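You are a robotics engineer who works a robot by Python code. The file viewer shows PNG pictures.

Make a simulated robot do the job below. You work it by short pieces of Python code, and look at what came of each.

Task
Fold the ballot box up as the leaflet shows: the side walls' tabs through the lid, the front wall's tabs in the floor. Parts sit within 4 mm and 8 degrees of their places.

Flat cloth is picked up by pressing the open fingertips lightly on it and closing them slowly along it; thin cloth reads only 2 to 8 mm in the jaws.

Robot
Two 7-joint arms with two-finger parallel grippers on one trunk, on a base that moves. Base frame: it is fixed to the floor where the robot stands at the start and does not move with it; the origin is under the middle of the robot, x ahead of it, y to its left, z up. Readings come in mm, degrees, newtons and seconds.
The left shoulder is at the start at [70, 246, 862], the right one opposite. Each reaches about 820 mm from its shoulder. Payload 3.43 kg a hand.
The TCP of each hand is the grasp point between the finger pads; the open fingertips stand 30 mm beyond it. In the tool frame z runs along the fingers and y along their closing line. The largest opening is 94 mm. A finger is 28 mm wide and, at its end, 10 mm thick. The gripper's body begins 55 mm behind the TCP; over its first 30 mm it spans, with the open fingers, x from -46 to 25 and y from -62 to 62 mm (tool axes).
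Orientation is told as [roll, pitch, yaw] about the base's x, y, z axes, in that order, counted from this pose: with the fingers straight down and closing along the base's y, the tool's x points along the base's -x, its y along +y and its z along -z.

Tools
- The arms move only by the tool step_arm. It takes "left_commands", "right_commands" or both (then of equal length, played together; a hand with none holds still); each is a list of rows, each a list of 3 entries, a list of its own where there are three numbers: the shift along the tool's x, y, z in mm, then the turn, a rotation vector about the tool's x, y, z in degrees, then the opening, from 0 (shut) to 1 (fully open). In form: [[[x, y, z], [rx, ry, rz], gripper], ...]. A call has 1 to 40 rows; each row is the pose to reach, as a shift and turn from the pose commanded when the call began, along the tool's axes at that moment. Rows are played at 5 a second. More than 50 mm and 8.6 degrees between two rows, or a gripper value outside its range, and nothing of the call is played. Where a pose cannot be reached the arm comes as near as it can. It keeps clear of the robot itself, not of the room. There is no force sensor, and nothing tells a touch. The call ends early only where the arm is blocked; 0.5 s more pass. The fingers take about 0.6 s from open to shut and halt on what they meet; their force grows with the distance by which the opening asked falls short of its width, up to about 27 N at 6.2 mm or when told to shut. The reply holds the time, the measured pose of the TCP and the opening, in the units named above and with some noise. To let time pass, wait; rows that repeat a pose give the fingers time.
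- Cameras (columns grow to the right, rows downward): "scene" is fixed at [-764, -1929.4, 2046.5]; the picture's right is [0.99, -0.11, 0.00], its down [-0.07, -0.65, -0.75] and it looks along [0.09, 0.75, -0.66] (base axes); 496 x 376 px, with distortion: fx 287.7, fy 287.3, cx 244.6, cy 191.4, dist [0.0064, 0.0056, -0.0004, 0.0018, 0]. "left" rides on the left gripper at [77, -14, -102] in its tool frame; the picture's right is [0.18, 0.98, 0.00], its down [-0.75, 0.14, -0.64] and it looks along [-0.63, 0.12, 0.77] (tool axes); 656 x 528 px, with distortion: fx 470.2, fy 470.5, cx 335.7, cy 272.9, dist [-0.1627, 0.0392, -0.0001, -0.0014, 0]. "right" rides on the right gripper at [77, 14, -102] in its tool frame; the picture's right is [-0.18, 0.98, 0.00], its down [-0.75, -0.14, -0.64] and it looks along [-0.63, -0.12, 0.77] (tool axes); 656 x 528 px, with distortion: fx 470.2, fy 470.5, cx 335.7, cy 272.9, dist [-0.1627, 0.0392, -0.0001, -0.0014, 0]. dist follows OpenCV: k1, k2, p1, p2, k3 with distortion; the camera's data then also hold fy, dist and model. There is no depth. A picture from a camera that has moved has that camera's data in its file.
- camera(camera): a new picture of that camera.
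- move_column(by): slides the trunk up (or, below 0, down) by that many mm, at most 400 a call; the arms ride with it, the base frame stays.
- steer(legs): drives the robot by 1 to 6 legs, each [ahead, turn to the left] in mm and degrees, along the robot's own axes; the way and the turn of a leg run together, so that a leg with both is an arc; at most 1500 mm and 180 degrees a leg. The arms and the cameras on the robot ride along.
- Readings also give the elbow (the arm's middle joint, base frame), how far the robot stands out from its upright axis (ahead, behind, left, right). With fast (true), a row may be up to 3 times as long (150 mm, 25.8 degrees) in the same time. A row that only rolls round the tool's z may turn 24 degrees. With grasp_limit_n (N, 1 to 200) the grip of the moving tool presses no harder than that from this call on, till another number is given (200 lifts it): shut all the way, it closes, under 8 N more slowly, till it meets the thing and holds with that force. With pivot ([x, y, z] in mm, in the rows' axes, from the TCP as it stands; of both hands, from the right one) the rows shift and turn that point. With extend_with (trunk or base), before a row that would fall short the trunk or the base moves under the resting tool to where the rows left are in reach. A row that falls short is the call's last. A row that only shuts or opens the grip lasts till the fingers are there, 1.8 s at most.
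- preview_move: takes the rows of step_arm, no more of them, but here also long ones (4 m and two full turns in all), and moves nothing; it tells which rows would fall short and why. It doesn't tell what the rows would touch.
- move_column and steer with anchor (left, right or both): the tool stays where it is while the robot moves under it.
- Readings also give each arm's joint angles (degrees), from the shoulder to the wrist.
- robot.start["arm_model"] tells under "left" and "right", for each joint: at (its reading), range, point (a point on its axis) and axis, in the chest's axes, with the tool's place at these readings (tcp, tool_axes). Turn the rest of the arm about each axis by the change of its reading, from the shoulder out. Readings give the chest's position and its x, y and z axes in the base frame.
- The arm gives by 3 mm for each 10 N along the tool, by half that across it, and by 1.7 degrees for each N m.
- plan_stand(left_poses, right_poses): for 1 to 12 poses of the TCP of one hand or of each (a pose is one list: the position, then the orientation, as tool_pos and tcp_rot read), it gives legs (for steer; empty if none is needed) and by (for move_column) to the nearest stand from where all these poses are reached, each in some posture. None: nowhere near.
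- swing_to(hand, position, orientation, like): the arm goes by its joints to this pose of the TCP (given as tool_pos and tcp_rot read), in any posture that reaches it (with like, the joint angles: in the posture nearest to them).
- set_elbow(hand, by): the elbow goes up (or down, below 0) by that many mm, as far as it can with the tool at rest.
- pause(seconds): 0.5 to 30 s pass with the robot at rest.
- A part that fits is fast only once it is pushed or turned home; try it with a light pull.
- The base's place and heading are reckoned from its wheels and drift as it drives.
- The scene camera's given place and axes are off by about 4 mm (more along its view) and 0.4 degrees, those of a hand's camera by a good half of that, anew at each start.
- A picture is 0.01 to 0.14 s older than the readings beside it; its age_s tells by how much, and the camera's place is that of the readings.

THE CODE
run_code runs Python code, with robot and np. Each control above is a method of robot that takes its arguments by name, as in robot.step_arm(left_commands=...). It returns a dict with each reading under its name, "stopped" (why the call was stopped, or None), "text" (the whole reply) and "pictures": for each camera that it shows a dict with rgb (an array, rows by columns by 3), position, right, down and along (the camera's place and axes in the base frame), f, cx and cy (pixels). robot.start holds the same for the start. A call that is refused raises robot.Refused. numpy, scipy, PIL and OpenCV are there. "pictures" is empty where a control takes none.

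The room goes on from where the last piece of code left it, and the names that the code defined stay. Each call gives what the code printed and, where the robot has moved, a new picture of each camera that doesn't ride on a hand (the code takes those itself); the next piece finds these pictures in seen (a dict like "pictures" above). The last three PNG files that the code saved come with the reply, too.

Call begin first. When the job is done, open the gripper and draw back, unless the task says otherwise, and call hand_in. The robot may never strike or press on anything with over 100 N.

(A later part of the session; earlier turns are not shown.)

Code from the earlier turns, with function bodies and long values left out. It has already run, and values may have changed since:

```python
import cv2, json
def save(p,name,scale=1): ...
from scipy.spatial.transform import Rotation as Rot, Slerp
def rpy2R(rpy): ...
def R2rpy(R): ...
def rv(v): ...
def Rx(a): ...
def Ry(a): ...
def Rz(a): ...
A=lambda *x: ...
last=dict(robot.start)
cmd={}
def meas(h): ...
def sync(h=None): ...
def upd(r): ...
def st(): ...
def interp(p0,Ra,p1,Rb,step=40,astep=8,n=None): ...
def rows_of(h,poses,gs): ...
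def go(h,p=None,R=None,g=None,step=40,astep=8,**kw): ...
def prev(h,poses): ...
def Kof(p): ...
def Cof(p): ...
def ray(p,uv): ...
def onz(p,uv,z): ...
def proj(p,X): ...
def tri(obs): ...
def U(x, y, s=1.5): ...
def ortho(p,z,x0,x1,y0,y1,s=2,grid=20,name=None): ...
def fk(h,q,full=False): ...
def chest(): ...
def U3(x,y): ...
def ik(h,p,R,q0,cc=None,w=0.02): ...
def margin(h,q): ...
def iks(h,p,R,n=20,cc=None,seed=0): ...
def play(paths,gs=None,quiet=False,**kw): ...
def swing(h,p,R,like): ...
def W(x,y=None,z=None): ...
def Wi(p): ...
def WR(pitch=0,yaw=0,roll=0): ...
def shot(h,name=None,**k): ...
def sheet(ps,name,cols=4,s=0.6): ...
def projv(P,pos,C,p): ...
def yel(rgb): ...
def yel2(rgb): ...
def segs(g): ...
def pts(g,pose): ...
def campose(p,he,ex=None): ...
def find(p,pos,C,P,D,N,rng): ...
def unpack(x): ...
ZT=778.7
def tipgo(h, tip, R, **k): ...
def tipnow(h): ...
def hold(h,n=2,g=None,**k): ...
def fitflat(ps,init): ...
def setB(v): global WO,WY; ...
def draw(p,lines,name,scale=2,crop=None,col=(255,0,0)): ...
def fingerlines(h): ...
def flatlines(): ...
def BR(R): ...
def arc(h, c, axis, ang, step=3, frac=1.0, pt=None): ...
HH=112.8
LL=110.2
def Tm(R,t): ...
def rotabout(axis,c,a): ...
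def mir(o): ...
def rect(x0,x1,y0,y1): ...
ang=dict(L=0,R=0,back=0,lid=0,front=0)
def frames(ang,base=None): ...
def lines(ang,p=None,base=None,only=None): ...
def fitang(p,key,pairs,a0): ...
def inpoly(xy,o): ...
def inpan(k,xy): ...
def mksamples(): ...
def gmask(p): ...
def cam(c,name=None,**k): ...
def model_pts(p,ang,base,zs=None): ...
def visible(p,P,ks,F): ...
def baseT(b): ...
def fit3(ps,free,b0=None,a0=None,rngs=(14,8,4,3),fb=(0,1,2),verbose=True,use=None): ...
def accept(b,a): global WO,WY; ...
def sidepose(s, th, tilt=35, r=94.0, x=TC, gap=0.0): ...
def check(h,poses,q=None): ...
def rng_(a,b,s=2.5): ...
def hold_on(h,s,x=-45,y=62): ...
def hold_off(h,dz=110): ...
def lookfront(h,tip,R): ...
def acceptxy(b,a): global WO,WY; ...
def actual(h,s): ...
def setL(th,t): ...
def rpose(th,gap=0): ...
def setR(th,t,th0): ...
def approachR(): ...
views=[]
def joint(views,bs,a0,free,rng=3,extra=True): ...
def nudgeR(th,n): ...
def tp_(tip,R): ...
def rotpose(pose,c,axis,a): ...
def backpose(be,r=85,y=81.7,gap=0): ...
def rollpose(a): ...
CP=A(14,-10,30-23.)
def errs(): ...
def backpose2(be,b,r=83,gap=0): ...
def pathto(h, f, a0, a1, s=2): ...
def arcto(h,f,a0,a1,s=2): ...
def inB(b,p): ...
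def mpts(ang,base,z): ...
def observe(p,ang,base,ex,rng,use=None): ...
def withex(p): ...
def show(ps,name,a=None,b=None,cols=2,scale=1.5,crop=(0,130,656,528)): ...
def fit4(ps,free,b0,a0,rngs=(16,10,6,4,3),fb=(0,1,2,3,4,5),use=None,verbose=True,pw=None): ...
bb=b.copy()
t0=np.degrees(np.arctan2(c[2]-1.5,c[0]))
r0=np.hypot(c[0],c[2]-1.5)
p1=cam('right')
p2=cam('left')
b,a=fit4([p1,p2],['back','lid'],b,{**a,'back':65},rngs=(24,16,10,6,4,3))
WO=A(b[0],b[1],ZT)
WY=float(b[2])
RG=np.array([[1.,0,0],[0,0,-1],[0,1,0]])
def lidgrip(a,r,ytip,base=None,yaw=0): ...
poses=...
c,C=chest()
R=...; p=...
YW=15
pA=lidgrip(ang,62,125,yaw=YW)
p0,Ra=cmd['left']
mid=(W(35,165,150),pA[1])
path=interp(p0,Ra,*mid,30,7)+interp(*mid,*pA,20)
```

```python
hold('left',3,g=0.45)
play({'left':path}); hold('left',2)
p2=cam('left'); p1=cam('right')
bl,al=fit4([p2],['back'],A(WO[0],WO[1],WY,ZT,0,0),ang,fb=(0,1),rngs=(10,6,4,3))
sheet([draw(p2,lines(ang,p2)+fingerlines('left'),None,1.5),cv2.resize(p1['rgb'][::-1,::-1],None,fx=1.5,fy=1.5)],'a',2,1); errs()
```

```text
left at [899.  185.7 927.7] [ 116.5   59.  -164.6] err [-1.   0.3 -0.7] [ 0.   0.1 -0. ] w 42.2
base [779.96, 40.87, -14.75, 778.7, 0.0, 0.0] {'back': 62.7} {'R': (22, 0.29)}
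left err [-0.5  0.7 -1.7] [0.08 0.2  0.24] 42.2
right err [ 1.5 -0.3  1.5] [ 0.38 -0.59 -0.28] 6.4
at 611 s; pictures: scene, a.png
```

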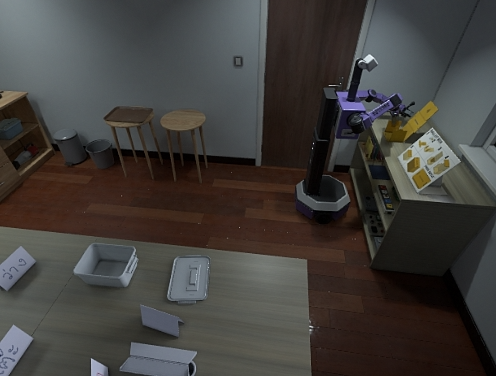

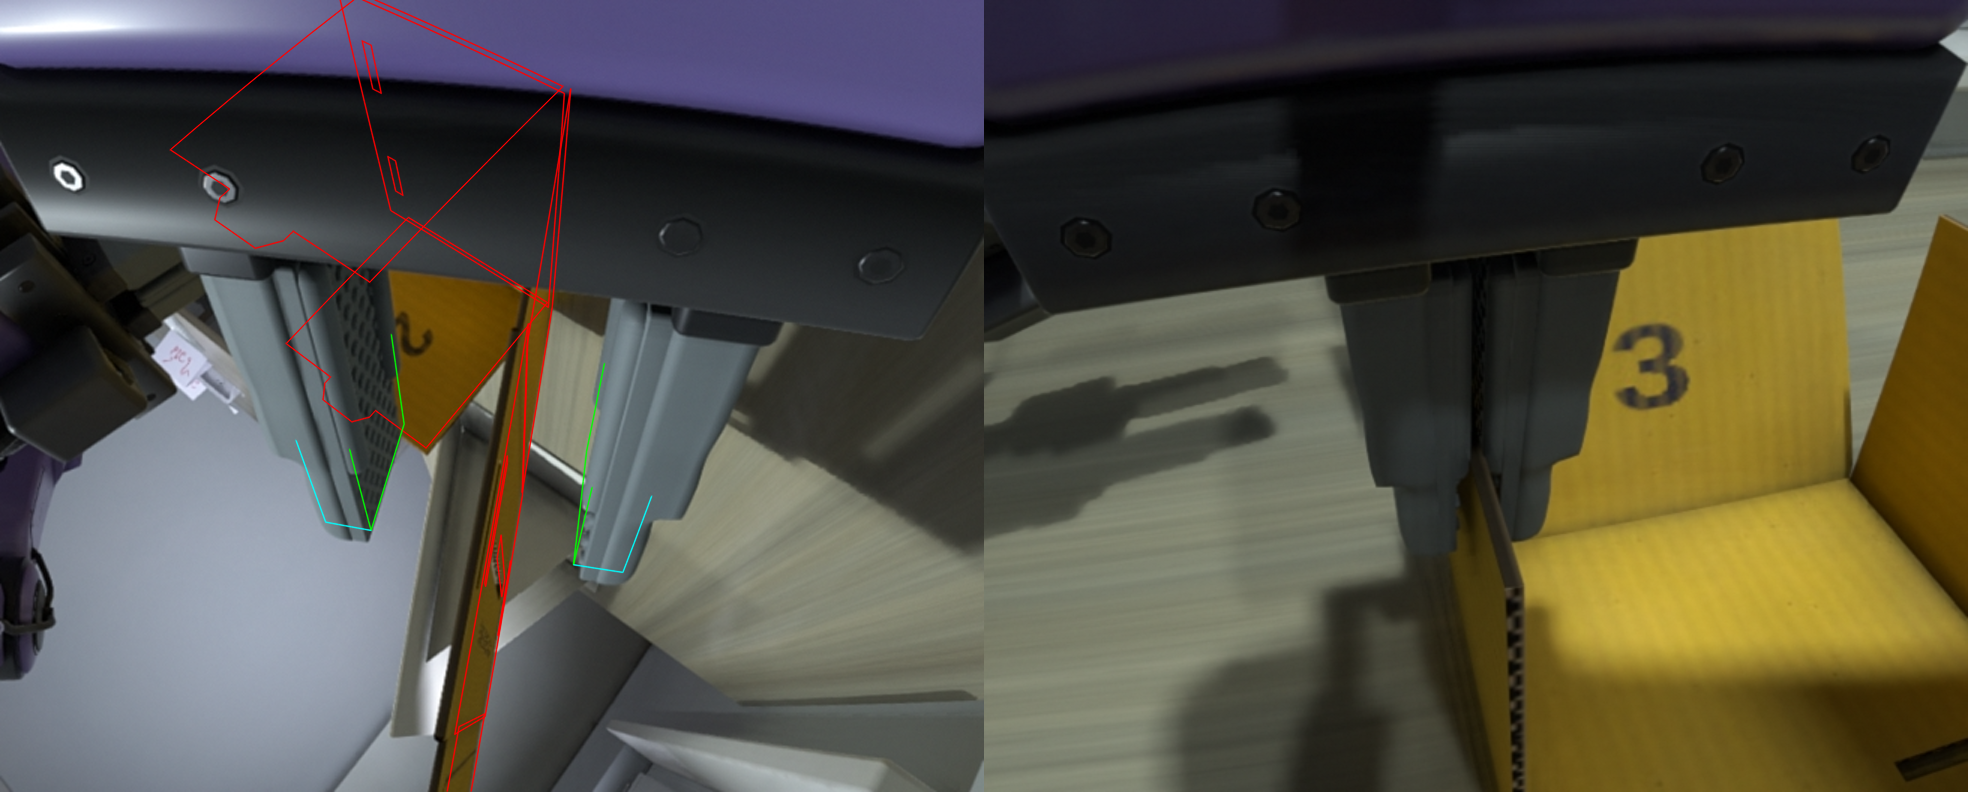

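```python
ang['back']=63.5
go('left',*lidgrip(ang,60,125,yaw=YW),quiet=True)
go('left',*lidgrip(ang,82,43,yaw=YW),step=12)
pb=cam('left')
hold('left',6,g=0.0); errs()
p2=cam('left'); p1=cam('right'); sheet([pb,p2,p1],'a',3,1)
```

```text
left at [887.1 104.3 947.1] [ 118.1   59.8 -163.1] err [ 1.4 -0.  -0.3] [-0.3 -0.1  0.1] w 42.2
left err [ 1.   0.2 -0.1] [-0.31 -0.05  0.18] 6.9
right err [ 1.5 -0.4  1.5] [ 0.38 -0.49 -0.28] 6.4
at 615 s; pictures: scene, a.png
```

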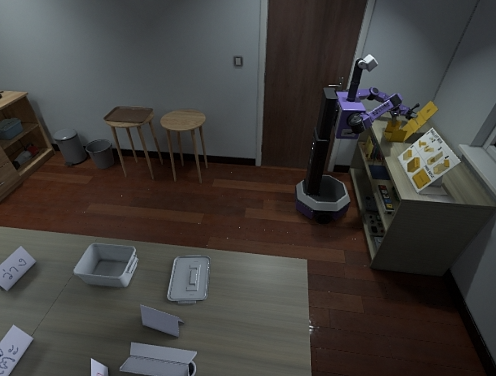

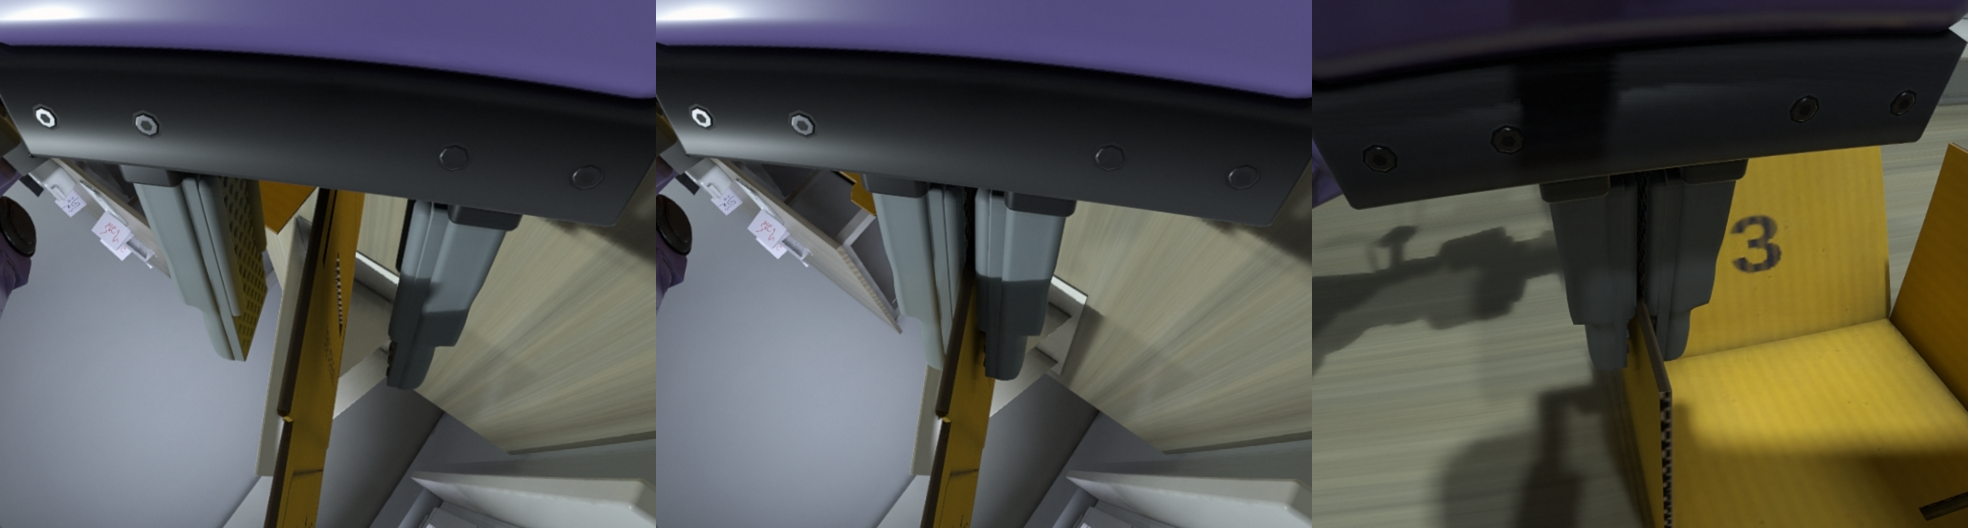

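```python
hold('right',4,g=0.4)
p,R=cmd['right']; go('right',p-R@A(0,0,75),step=15,quiet=True)
tipgo('right',(-130,-10,200),WR(-15,0),g=1.0,quiet=True); hold('right',2)
p1=cam('right')
b,a=fit4([p1],['back','L','R'],A(WO[0],WO[1],WY,ZT,0,0),ang,rngs=(10,6,4,3))
show([p1],'a',a,b,scale=2); errs()
```

```text
base [786.46, 58.33, -14.81, 779.38, -0.31, 0.61] {'back': 62.38, 'L': 89.89, 'R': 88.11} {'floor': (19, 0.12), 'L': (28, 0.14), 'R': (78, 0.19), 'back': (24, 0.21), 'lid': (47, 0.12)}
left err [ 0.8  0.6 -1.4] [-0.31 -0.05  0.08] 6.9
right err [ 0.2 -0.1 -0.8] [-0.1  -0.3  -0.08] 94.0
at 619 s; pictures: scene, a.png
```

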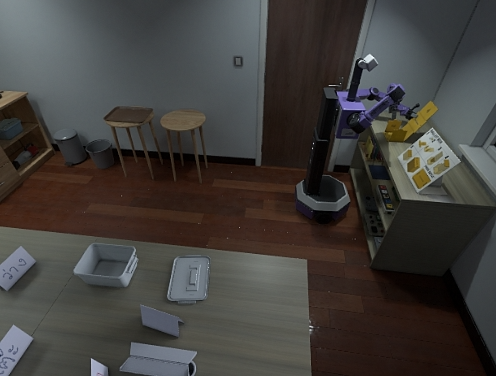

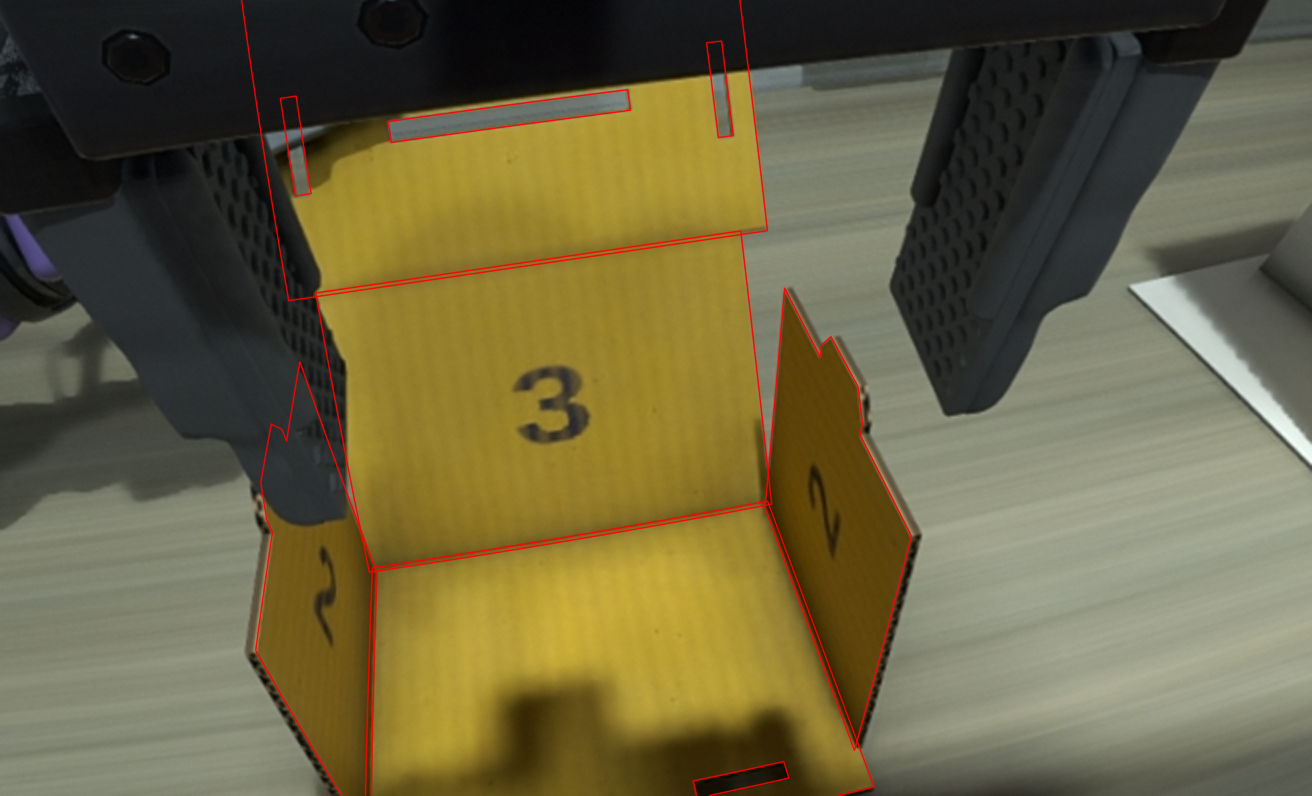

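```python
vs=[p1]
for tip,R in [((-120,30,190),WR(-10,-15)),((-120,-50,190),WR(-12,20)),((-150,-10,150),WR(-22,5))]:
    tipgo('right',tip,R,quiet=True); hold('right',2); vs.append(cam('right'))
    fit4([vs[-1]],['back','L','R'],b,a,rngs=(8,4,3))
b,a=fit4(vs,['back','L','R'],b,a,rngs=(6,4,3))
show(vs,'a',a,b,scale=1.3)
```

```text
base [785.38, 56.08, -14.74, 777.19, -0.59, 1.03] {'back': 63.38, 'L': 89.89, 'R': 87.36} {'floor': (54, 0.08), 'R': (60, 0.18), 'back': (23, 0.09), 'lid': (5, 0.19)}
base [785.38, 56.98, -14.73, 778.22, -0.11, 0.69] {'back': 62.61, 'L': 89.59, 'R': 88.11} {'floor': (51, 0.1), 'L': (35, 0.11), 'back': (42, 0.11), 'lid': (27, 0.1)}
base [785.49, 57.47, -14.86, 779.32, -0.27, 0.12] {'back': 62.05, 'L': 90.16, 'R': 88.08} {'floor': (78, 0.08), 'L': (39, 0.26), 'R': (57, 0.28), 'back': (47, 0.12), 'lid': (16, 0.11)}
base [785.5, 57.23, -14.83, 778.9, -0.33, 0.62] {'back': 62.45, 'L': 89.94, 'R': 88.03} {'floor': (201, 0.1), 'L': (101, 0.17), 'R': (197, 0.25), 'back': (137, 0.13), 'lid': (97, 0.12)}
at 625 s; pictures: scene, a.png
```

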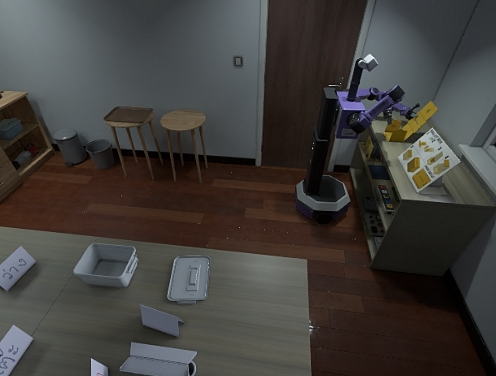

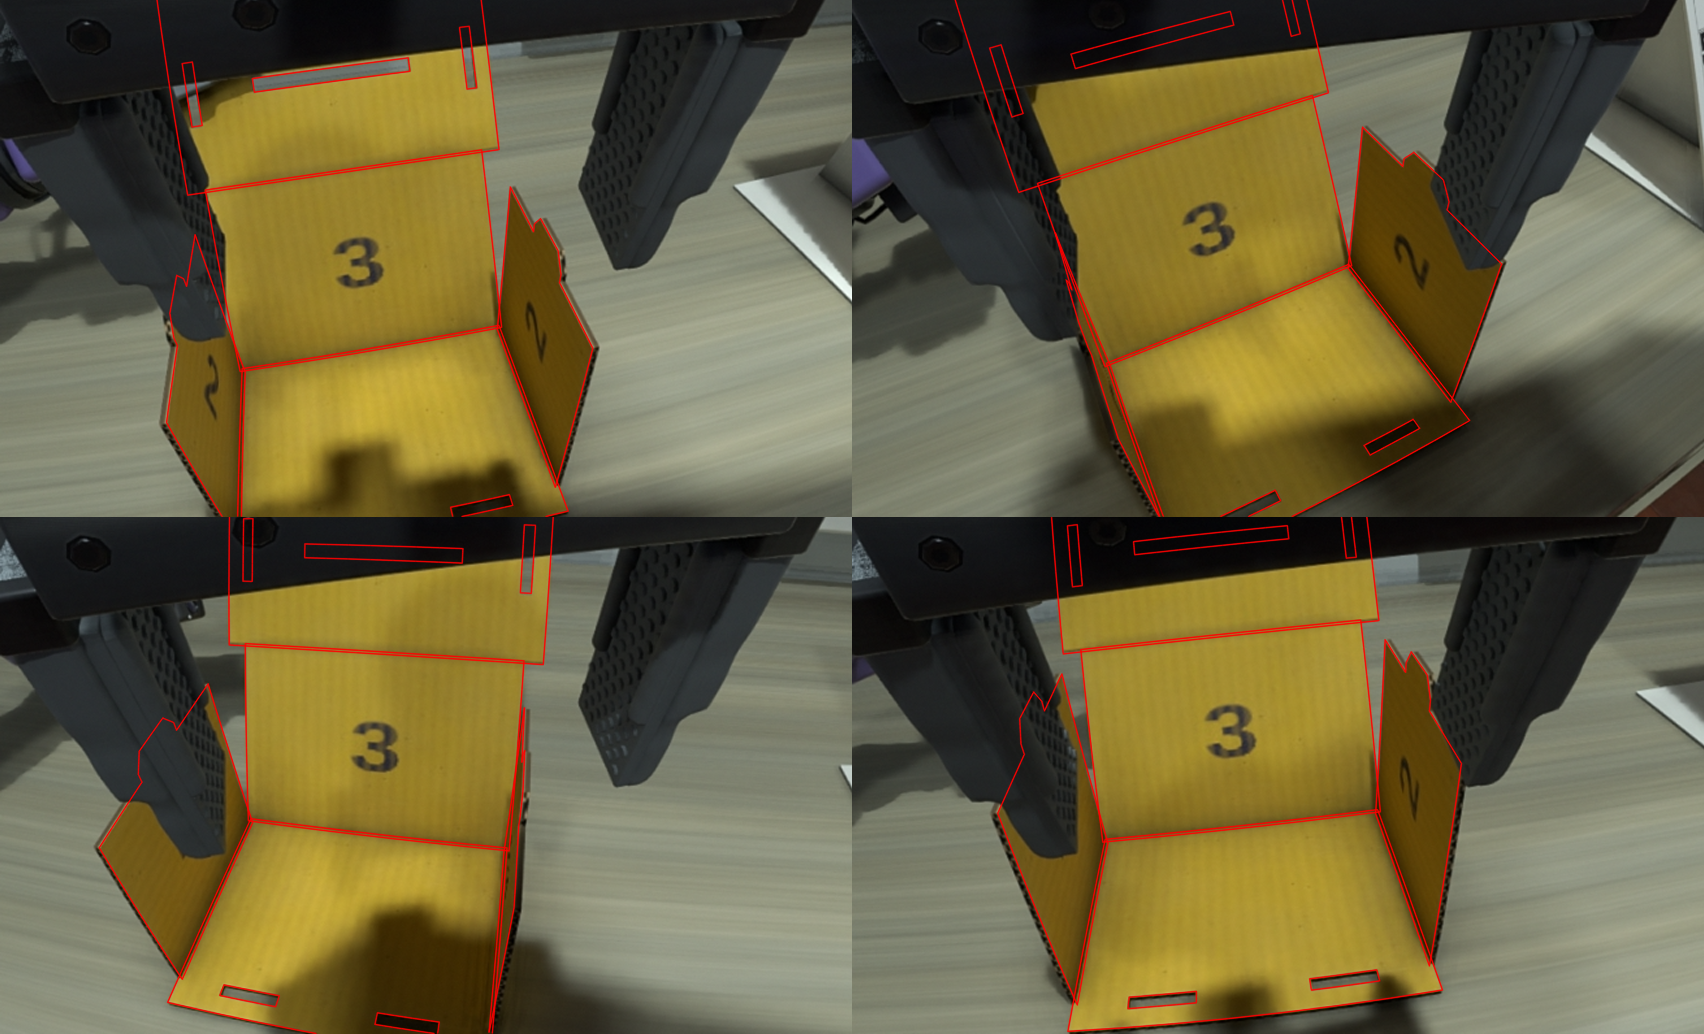

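```python
acceptxy(b,a)
def rp(th): return sidepose(-1,th,tilt=25)
def tapR(th,t=0.5):
    p0,R=rp(80); p0=p0+Rz(WY)@A(0,-6,0)
    go('right',p0+A(0,0,85)+Rz(WY)@A(-20,0,0),R,g=0.55,quiet=True); go('right',p0,R,step=25,quiet=True)
    play({'right':[rp(x) for x in rng_(80,th,2)]},quiet=True); upd(robot.pause(seconds=t)); print('actual',actual('right',-1)); errs()
    play({'right':[rp(x) for x in rng_(th,80,1)]},quiet=True)
    go('right',p0+A(0,0,85)+Rz(WY)@A(-30,0,0),R,quiet=True)
def measwalls(n=2,free=['back','L','R']):
    vs=[]
    for tip,R in [((-135,-12,195),WR(-14,0)),((-150,-10,160),WR(-20,5))][:n]:
        tipgo('right',tip,R,g=1.0,quiet=True); hold('right',2); vs.append(cam('right'))
    b,a=fit4(vs,free,A(WO[0],WO[1],WY,ZT,0,0),ang,rngs=(12,6,4,3)); return vs,b,a
tipgo('right',(-150,-60,200),WR(-10,30),quiet=True)
tapR(97); vs,b,a=measwalls(); show(vs,'a',a,b)
```

```text
actual 96.81053554545751
left err [ 0.8  0.3 -1.5] [-0.13  0.06  0.02] 6.9
right err [ 1.6 -0.3  0.4] [ 0.   -0.45 -0.19] 51.5
base [786.18, 57.08, -14.96, 777.73, -0.22, 0.56] {'back': 62.85, 'L': 89.78, 'R': 89.66} {'floor': (116, 0.08), 'L': (75, 0.14), 'R': (137, 0.21), 'back': (71, 0.15), 'lid': (37, 0.14)}
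at 643 s; pictures: scene, a.png
```

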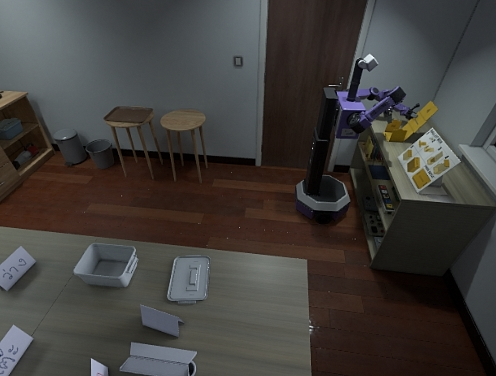

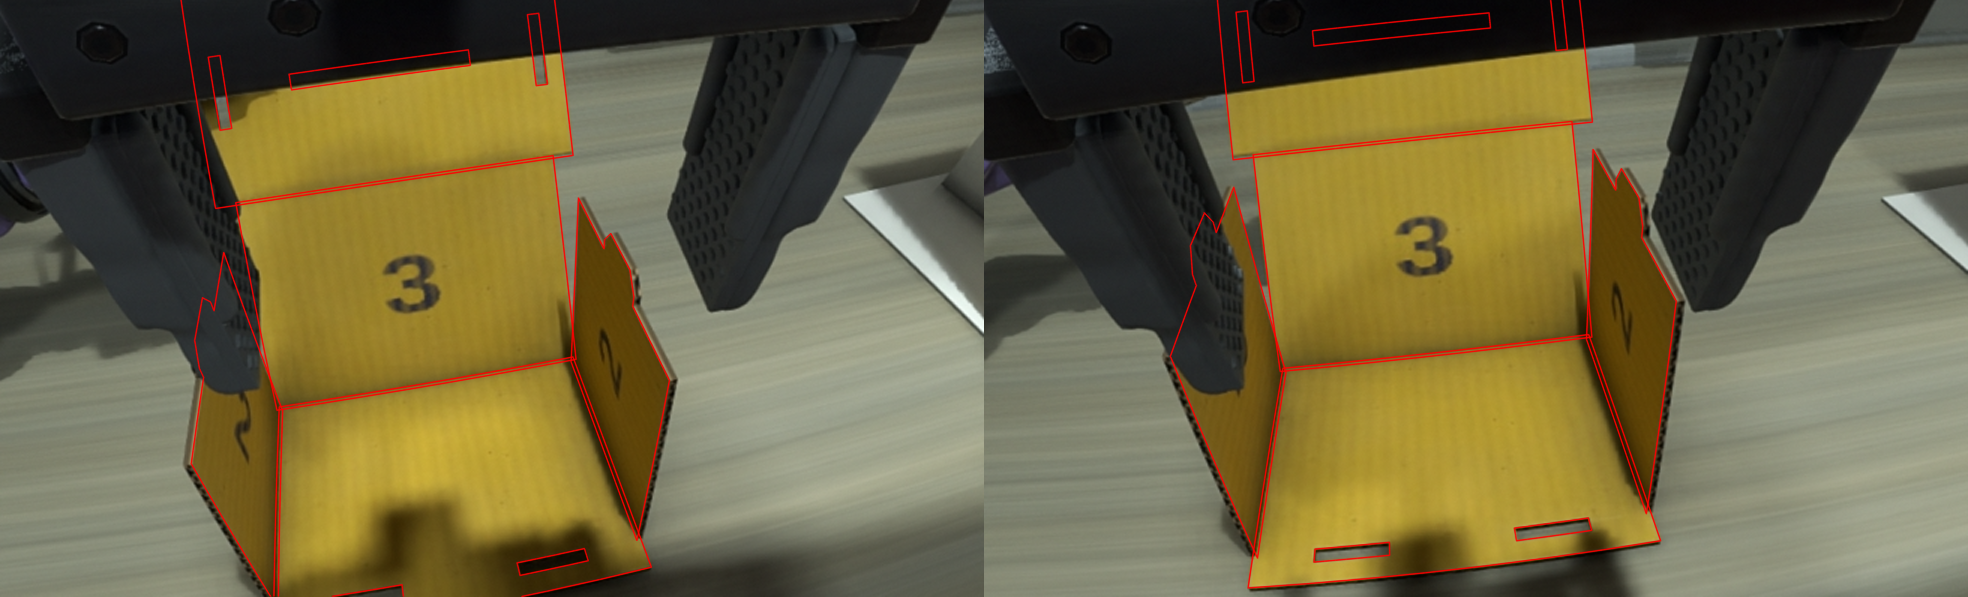

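```python
acceptxy(b,a)
tipgo('right',(-170,-40,230),WR(-20,5),quiet=True)
play({'left':arc('left',(0,0,1.5),(0,-1,0),90-63.3,1.5)}); hold('left',3); errs()
tipgo('right',(-165,-15,215),WR(-25,0),quiet=True); hold('right',2)
p1=cam('right')
best=None
for be in (70,76,82,88):
    o=W(-113*np.cos(np.radians(be)),0,113*(1-np.sin(np.radians(be))))
    b,a=fit4([p1],['back','lid'],A(o[0],o[1],WY,o[2],0,-np.degrees((o[2]-ZT)/122)),{**ang,'back':be,'lid':90-be},rngs=(16,8,4,3))
show([p1],'a',a,b,scale=2)
```

```text
left at [805.4 125.7 965.1] [-179.9   74.7 -104.6] err [ 0.9 -0.3 -2.2] [-0.2  0.2  0.1] w 6.9
left err [ 0.5 -0.2 -2.2] [0.1  0.07 0.19] 6.9
right err [-0.3  1.4  0.8] [-0.07 -0.31 -0.07] 94.0
base [739.41, 71.76, -14.08, 790.14, 0.56, -15.02] {'back': 51.24, 'lid': 21.43} {'L': (8, 0.78), 'R': (12, 1.17), 'back': (8, 0.33), 'lid': (93, 0.14)}
base [769.11, 62.68, -14.79, 781.22, -0.03, -5.24] {'back': 75.86, 'lid': 8.46} {'L': (3, 0.24), 'R': (7, 0.29), 'back': (4, 0.14), 'lid': (95, 0.14)}
base [778.19, 59.28, -15.17, 779.63, -0.29, 0.04] {'back': 85.06, 'lid': 5.24} {'L': (24, 0.11), 'R': (53, 0.2), 'back': (4, 0.12), 'lid': (95, 0.17)}
base [778.19, 59.31, -15.15, 779.63, -0.28, 0.05] {'back': 85.1, 'lid': 5.16} {'L': (24, 0.11), 'R': (53, 0.21), 'back': (4, 0.12), 'lid': (95, 0.16)}
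at 651 s; pictures: scene, a.png
```

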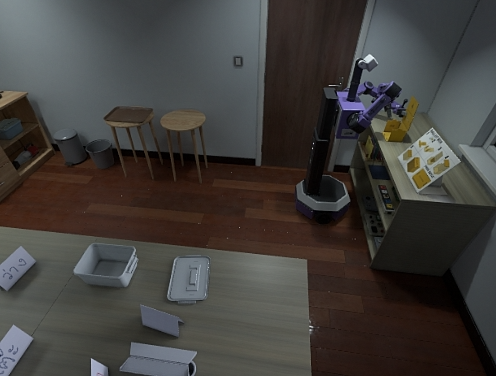

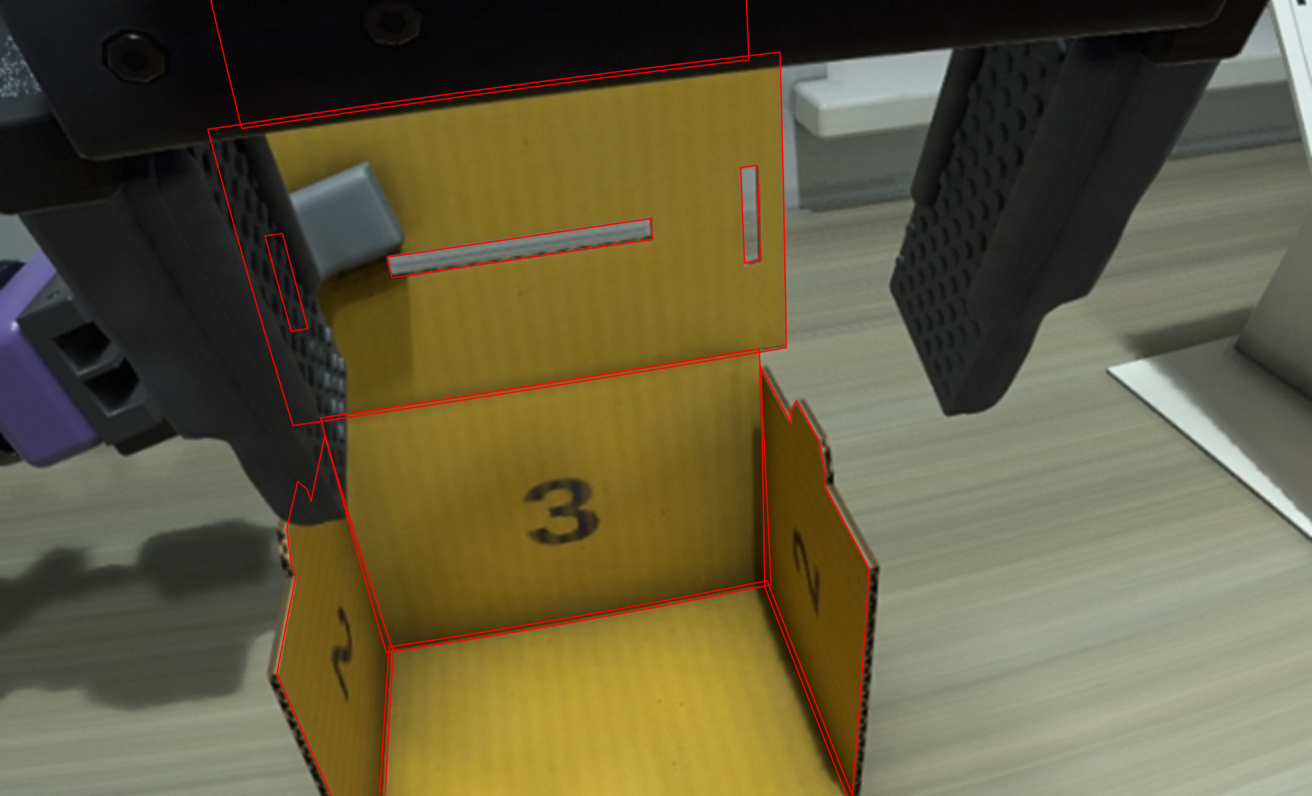

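```python
acceptxy(b,a)
CF=A(14,-3,31)
def frontpose(phi,r=88,y=-10,gap=0,a=None,R=None):
    a=a or ang; F=frames({**a,'front':phi})['front']
    R=WR(-3,0,25) if R is None else R
    return (F@A(HH+LL+r,y,0.25-gap,1))[:3]-R@CF,R
Rf=WR(-3,0,25)
p0=frontpose(0,gap=10)[0]
path=interp(*cmd['right'],W(-110,-130,330),Rf)+interp(W(-110,-130,330),Rf,p0+Rz(WY)@A(0,-115,0),Rf)+interp(p0+Rz(WY)@A(0,-115,0),Rf,p0,Rf,20)
print(len(path),prev('right',path+[frontpose(x) for x in rng_(0,92,8)]))
check('right',path[::4]+[frontpose(x) for x in (0,30,60,90)])
```

```text
15 every row is in reach
[-157.  -39.  260.] [147.  13.  71. 110. -36. -80. 112.] err 0.0 mar 23 elb [ 406. -232. 1286.]
[-110. -130.  330.] [137.  40.  75. 105. -19. -87.  91.] err 0.0 mar 33 elb [ 385. -356. 1220.]
[  32. -135.  342.] [126.  25.  75.  68. -15. -99.  77.] err 0.0 mar 44 elb [ 455. -301. 1204.]
[ 32. -59. 342.] [124.  13.  76.  58. -15. -98.  79.] err 0.0 mar 36 elb [ 483. -242. 1206.]
[ 22. -20. 342.] [124.   7.  76.  55. -15. -97.  81.] err 0.0 mar 30 elb [ 490. -214. 1207.]
[-22. -20. 331.] [127.  14.  76.  71. -18. -89.  85.] err 0.0 mar 37 elb [ 472. -245. 1219.]
[-54. -20. 299.] [128.  18.  75.  84. -23. -81.  87.] err 0.0 mar 41 elb [ 463. -266. 1220.]
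[-66. -20. 255.] [126.  20.  73.  92. -29. -73.  88.] err 0.0 mar 43 elb [ 465. -277. 1210.]
at 651 s; pictures: scene
```

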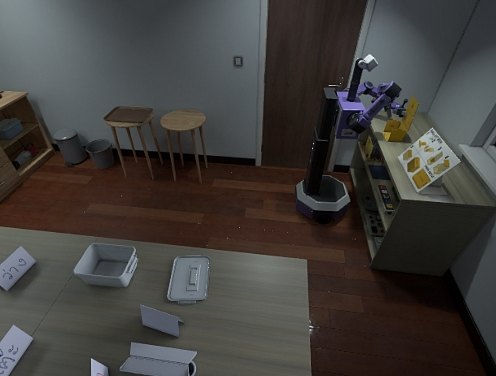

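```python
hold('right',3,g=0.0)
play({'right':path}); pa=cam('right')
go('right',*frontpose(0),step=4,quiet=True)
play({'right':[frontpose(x) for x in rng_(0,40,1.5)]}); errs()
pb=cam('right'); pc=cam('left')
sheet([draw(pa,lines(ang,pa),None,1),draw(pb,lines({**ang,'front':40},pb),None,1),draw(pc,lines({**ang,'front':40},pc),None,1)],'a',3,1)
```

```text
right at [ 804.2   29.8 1121.9] [ 24.9  -3.4 -15.5] err [ 0.  -1.4  1. ] [-0.2 -0.4 -0.4] w 0.0
right at [ 738.9   47.2 1101.4] [ 25.2  -3.4 -15.5] err [-0.8 -1.4  0.6] [ 0.1 -0.4 -0.3] w 0.0
left err [-0.4  0.5 -1.9] [ 0.01 -0.3  -0.06] 6.9
right err [-0.4 -1.6  0.6] [ 0.2  -0.4  -0.34] 0.0
at 664 s; pictures: scene, a.png
```

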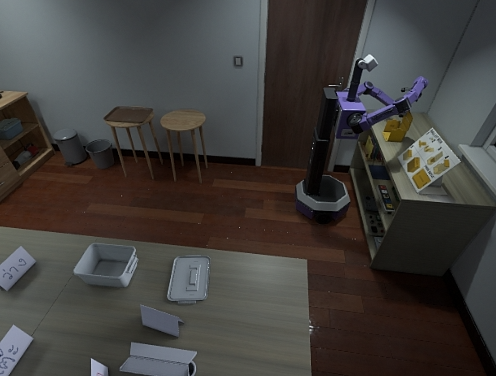

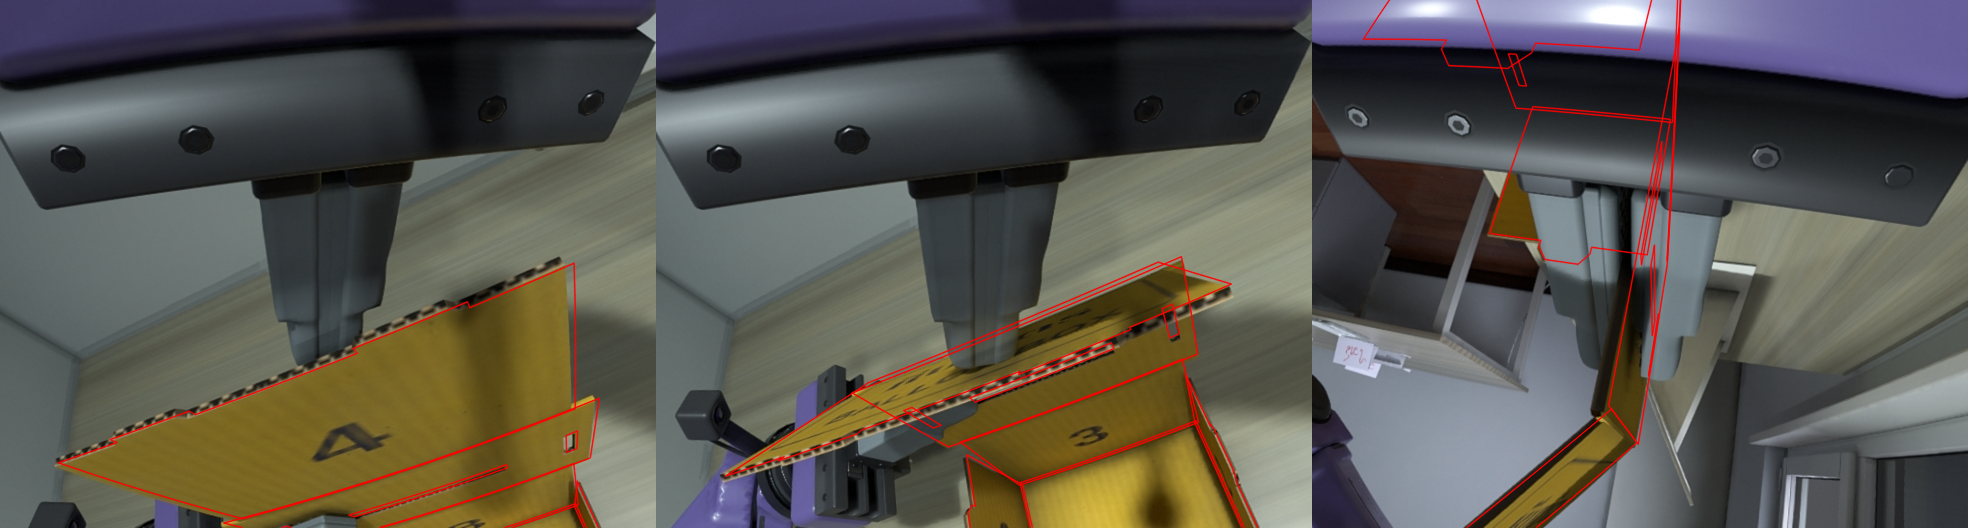

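```python
play({'right':[frontpose(x) for x in rng_(40,90,1.5)]}); errs()
pb=cam('right'); pc=cam('left')
b,a=fit4([pb,pc],['back','lid','front'],A(WO[0],WO[1],WY,ZT,0,0),{**ang,'front':90},rngs=(12,8,4,3),pw={3:2,4:2,5:2})
show([pb,pc],'a',a,b)
```

```text
right at [ 709.8   56.7 1035. ] [ 25.   -3.3 -15.5] err [ 1.  -0.3  1.3] [-0.1 -0.3 -0.3] w 0.0
left err [ 0.1  0.8 -2.1] [-0.   -0.11 -0.09] 6.9
right err [ 1.1 -0.   1.3] [-0.   -0.3  -0.35] 0.0
base [776.08, 61.21, -15.1, 778.67, -0.09, 0.1] {'back': 84.31, 'lid': 6.17, 'front': 90.44} {'floor': (8, 0.23), 'L': (7, 0.42), 'R': (2, 1.21), 'lid': (5, 0.16), 'front': (79, 0.18)}
at 671 s; pictures: scene, a.png
```

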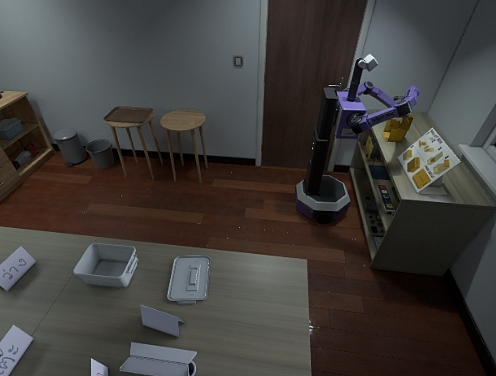

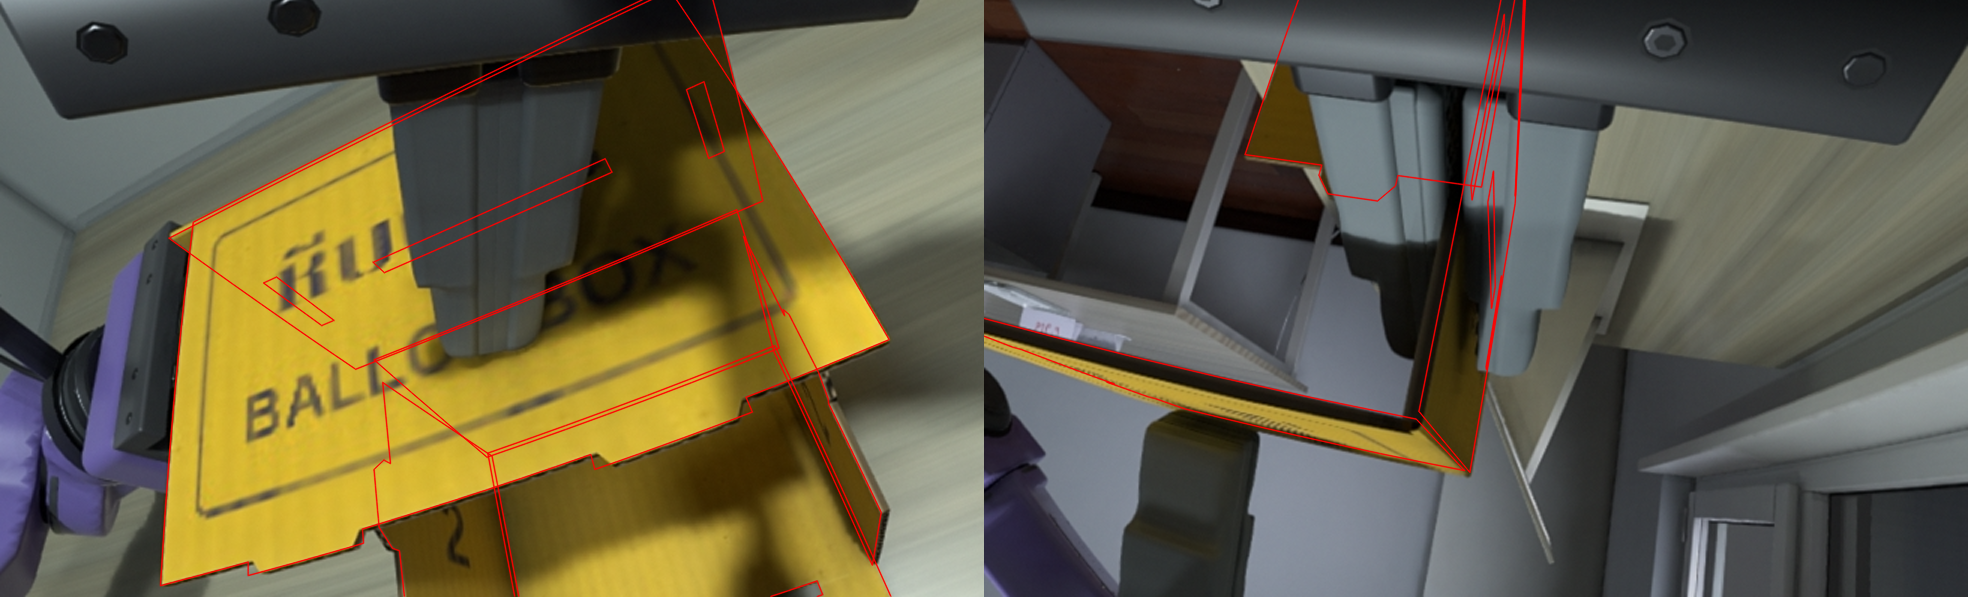

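```python
acceptxy(b,{**a}); upd(robot.pause(seconds=5))
play({'right':[frontpose(x) for x in rng_(90,54,1.5)]},quiet=True)
pc=cam('left')
go('right',cmd['right'][0]+A(0,0,35),quiet=True)
tipgo('right',(-70,-150,320),Rf,quiet=True)
tipgo('right',(-170,-150,250),WR(-15,15),quiet=True)
tipgo('right',(-200,-25,170),WR(-35,5),g=1.0,quiet=True); hold('right',2)
p1=cam('right')
b,a=fit4([p1,pc],['back','lid','front','L','R'],A(WO[0],WO[1],WY,ZT,0,0),{**ang,'front':64},rngs=(20,12,8,4,3))
show([p1,pc],'a',a,b); st()
```

```text
base [776.9, 60.26, -14.98, 780.84, -0.13, -0.33] {'back': 83.85, 'lid': 5.98, 'front': 64.0, 'L': 89.98, 'R': 89.72} {'floor': (53, 0.1), 'L': (23, 0.12), 'R': (50, 0.18), 'back': (1, 0.07), 'lid': (97, 0.39)}
left [804.6 126.4 968. ] [-179.8   74.8 -104.5] w 6.9 J [96.6, 45.9, 56.8, 76.9, 63.7, -92.2, 85.1] elb [594.4, 467.2, 1060.1]
right [560.5  91.5 973.4] [  0.5 -35.3 -10.6] w 93.9 J [153.5, 1.0, 72.6, 123.8, -53.9, -71.8, 134.0] elb [388.0, -164.8, 1306.6]
t 686.8 base [227.9, 93.7, -10.9] chest [227.7, 91.3, 1051.9] stopped None
at 687 s; pictures: scene, a.png
```

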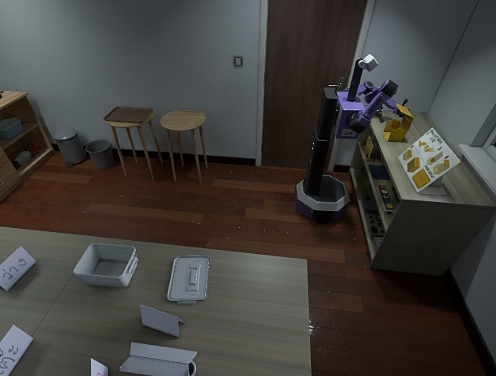

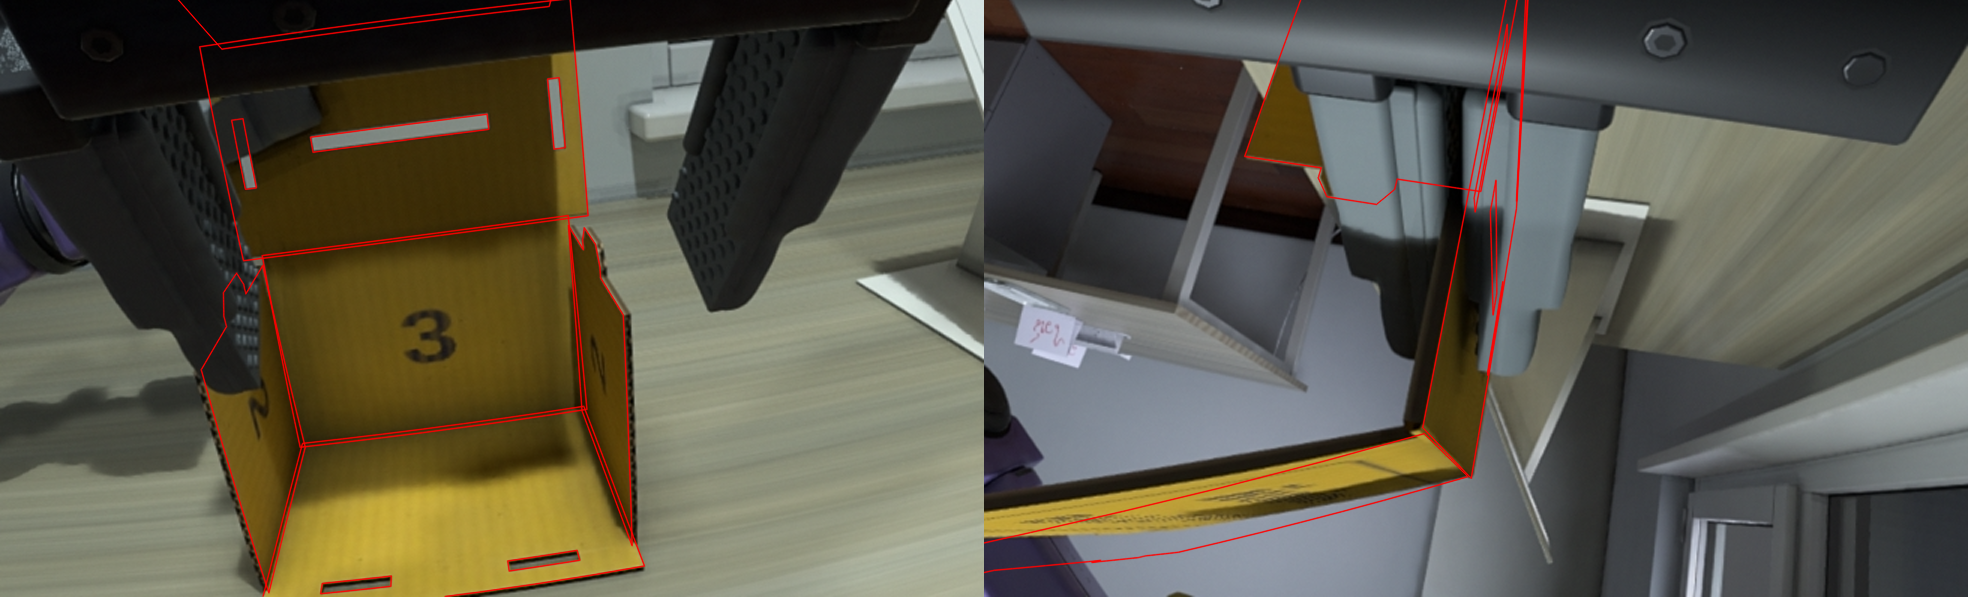

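```python
acceptxy(b,{**a,'front':68})
Rh=WR(-45,0)
check('right',[tp_((-160,0,90),Rh),tp_((-40,0,25),Rh),tp_((-40,0,10),Rh)])
p,R=cmd['left']; F=frames(ang)['lid']; print('left tip in lid frame',(np.linalg.inv(F)@np.append(p+R@A(0,0,31),1))[:3]-A(HH,0,0))
tipgo('right',(-165,0,90),Rh,g=0.6,quiet=True); hold('right',2); print(tipnow('right'))
tipgo('right',(-40,0,25),Rh,step=15,quiet=True)
for z in (17,14,12,10): tipgo('right',(-40,0,z),Rh,quiet=True); print(z,np.round(tipnow('right'),1))
sheet([cam('right'),cam('left')],'a',2,1.3); errs()
```

```text
[-181.   -0.  111.] [150. -19.  63. 117. -70. -67. 153.] err 0.0 mar 4 elb [ 412.  -73. 1276.]
[-61.   0.  46.] [133. -22.  45. 101. -85. -58. 145.] err 0.0 mar 1 elb [ 477.  -79. 1213.]
[-61.   0.  31.] [131. -23.  44. 100. -87. -58. 147.] err 0.0 mar 0 elb [ 481.  -74. 1204.]
left tip in lid frame [82.9821964  40.75247676  4.04248778]
[-163.99939033    0.38343092   90.46110249]
17 [-37.7   0.1  18.2]
14 [-37.1   0.8  14.6]
right at [718.9  74.4 814.4] [  0.2 -45.2 -15.1] err [ 1.1 -1.7  2.5] [ 0.1 -0.2  0. ] w 55.8
12 [-38.4  -1.3  14.6]
right at [718.9  74.5 814.1] [  0.2 -45.3 -15.1] err [ 1.1 -1.6  4.2] [ 0.1 -0.3  0. ] w 55.8
10 [-38.4  -1.2  14.3]
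left err [-0.8  1.8 -0.3] [-0.01  0.12  0.18] 6.9
right err [ 1.5 -1.2  4.2] [ 0.14 -0.3   0.02] 55.8
at 694 s; pictures: scene, a.png
```

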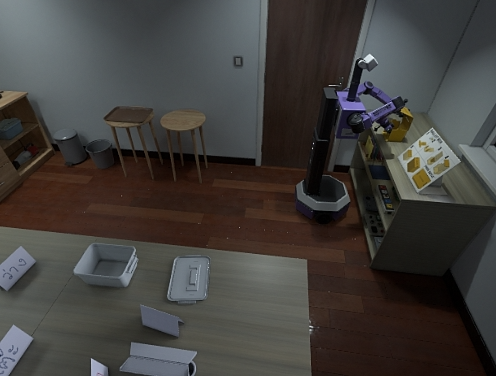

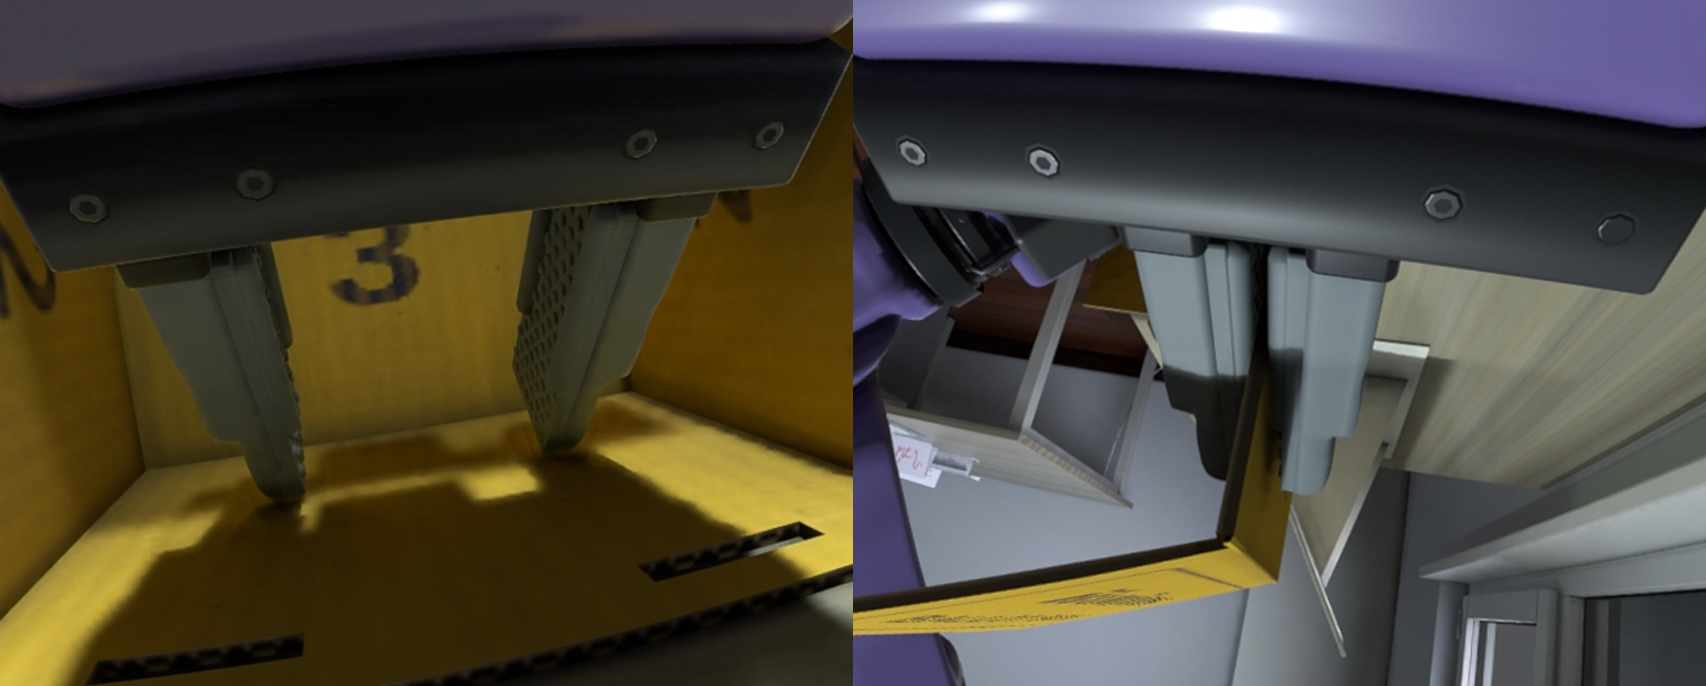

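```python
pc0,Rc0=cmd['left']
# lid frame as the left hand knows it
RL_=Rc0@(Rz(YW)@RG).T; OL=pc0+Rc0@A(0,0,31)-RL_@A(82.5,42,0)   # origin on the lid's hinge, mid-plane
def lg(r,y,yaw=0,z=0): R=RL_@Rz(yaw)@RG; return OL+RL_@A(r,y,z)-R@A(0,0,31),R
hold('left',5,g=13/94); print(last['left_grip_width'])
go('left',*lg(86,72,5),step=5,astep=2)
go('left',*lg(88,81,0),step=3,astep=2); hold('left',2)
p=cam('left')
def toolcam(p):
    q=dict(p); h=p['hand']; sg=-1 if h=='left' else 1
    C=np.stack([A(-0.18*sg,0.98,0),A(-0.75,-0.14*sg,-0.64),A(-0.63,-0.12*sg,0.77)],1)
    Ct=TC_[h][1]; q['position']=TC_[h][0]; q['right'],q['down'],q['along']=Ct.T; return q
TC_={}
for h in ('left','right'):
    ps=[v for v in views+vs if v['hand']==h]
    TC_[h]=(np.median([v['tR'].T@(v['position']-v['tp']) for v in ps],0),Rot.from_matrix([v['tR'].T@Cof(v) for v in ps]).mean().as_matrix())
print(TC_)
def depthpic(p,name):
    w=p['w']/2; q=toolcam(p)
    Ls=[([A(14,-w-12,z),A(14,w+12,z)],(0,255,0) if z==30 else (255,0,0)) for z in (30,25,20,15)]
    draw(q,Ls,name,6,(220,300,420,450))
depthpic(p,'a'); sheet([p],'b',1,1.5); errs()
```

```text
13.0
left at [813.2 157.  976.7] [ 178.8   84.6 -106. ] err [0.8 1.  0.7] [-0.2  0.4 -0. ] w 13.0
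left at [815.7 164.4 981.1] [-133.8   89.6  -58.5] err [ 1.  -0.4  0.4] [-0.2 -0.   0.1] w 13.0
{'left': (array([  75.4377755 ,  -13.39205922, -102.27062628]), array([[ 1.83088120e-01, -7.55503467e-01, -6.29041534e-01],
       [ 9.83096382e-01,  1.40380394e-01,  1.17536585e-01],
       [-4.94199045e-04, -6.39928008e-01,  7.68434708e-01]])), 'right': (array([  78.91137838,   13.68497166, -102.50166346]), array([[-0.18519528, -0.75322038, -0.63115906],
       [ 0.98270124, -0.14130445, -0.11971347],
       [ 0.00098504, -0.64241117,  0.76635953]]))}
left err [ 1.1 -0.   0.5] [-0.11 -0.14  0.27] 13.0
right err [ 1.5 -1.1  4. ] [ 0.07 -0.5  -0.15] 55.8
at 699 s; pictures: scene, a.png, b.png
```

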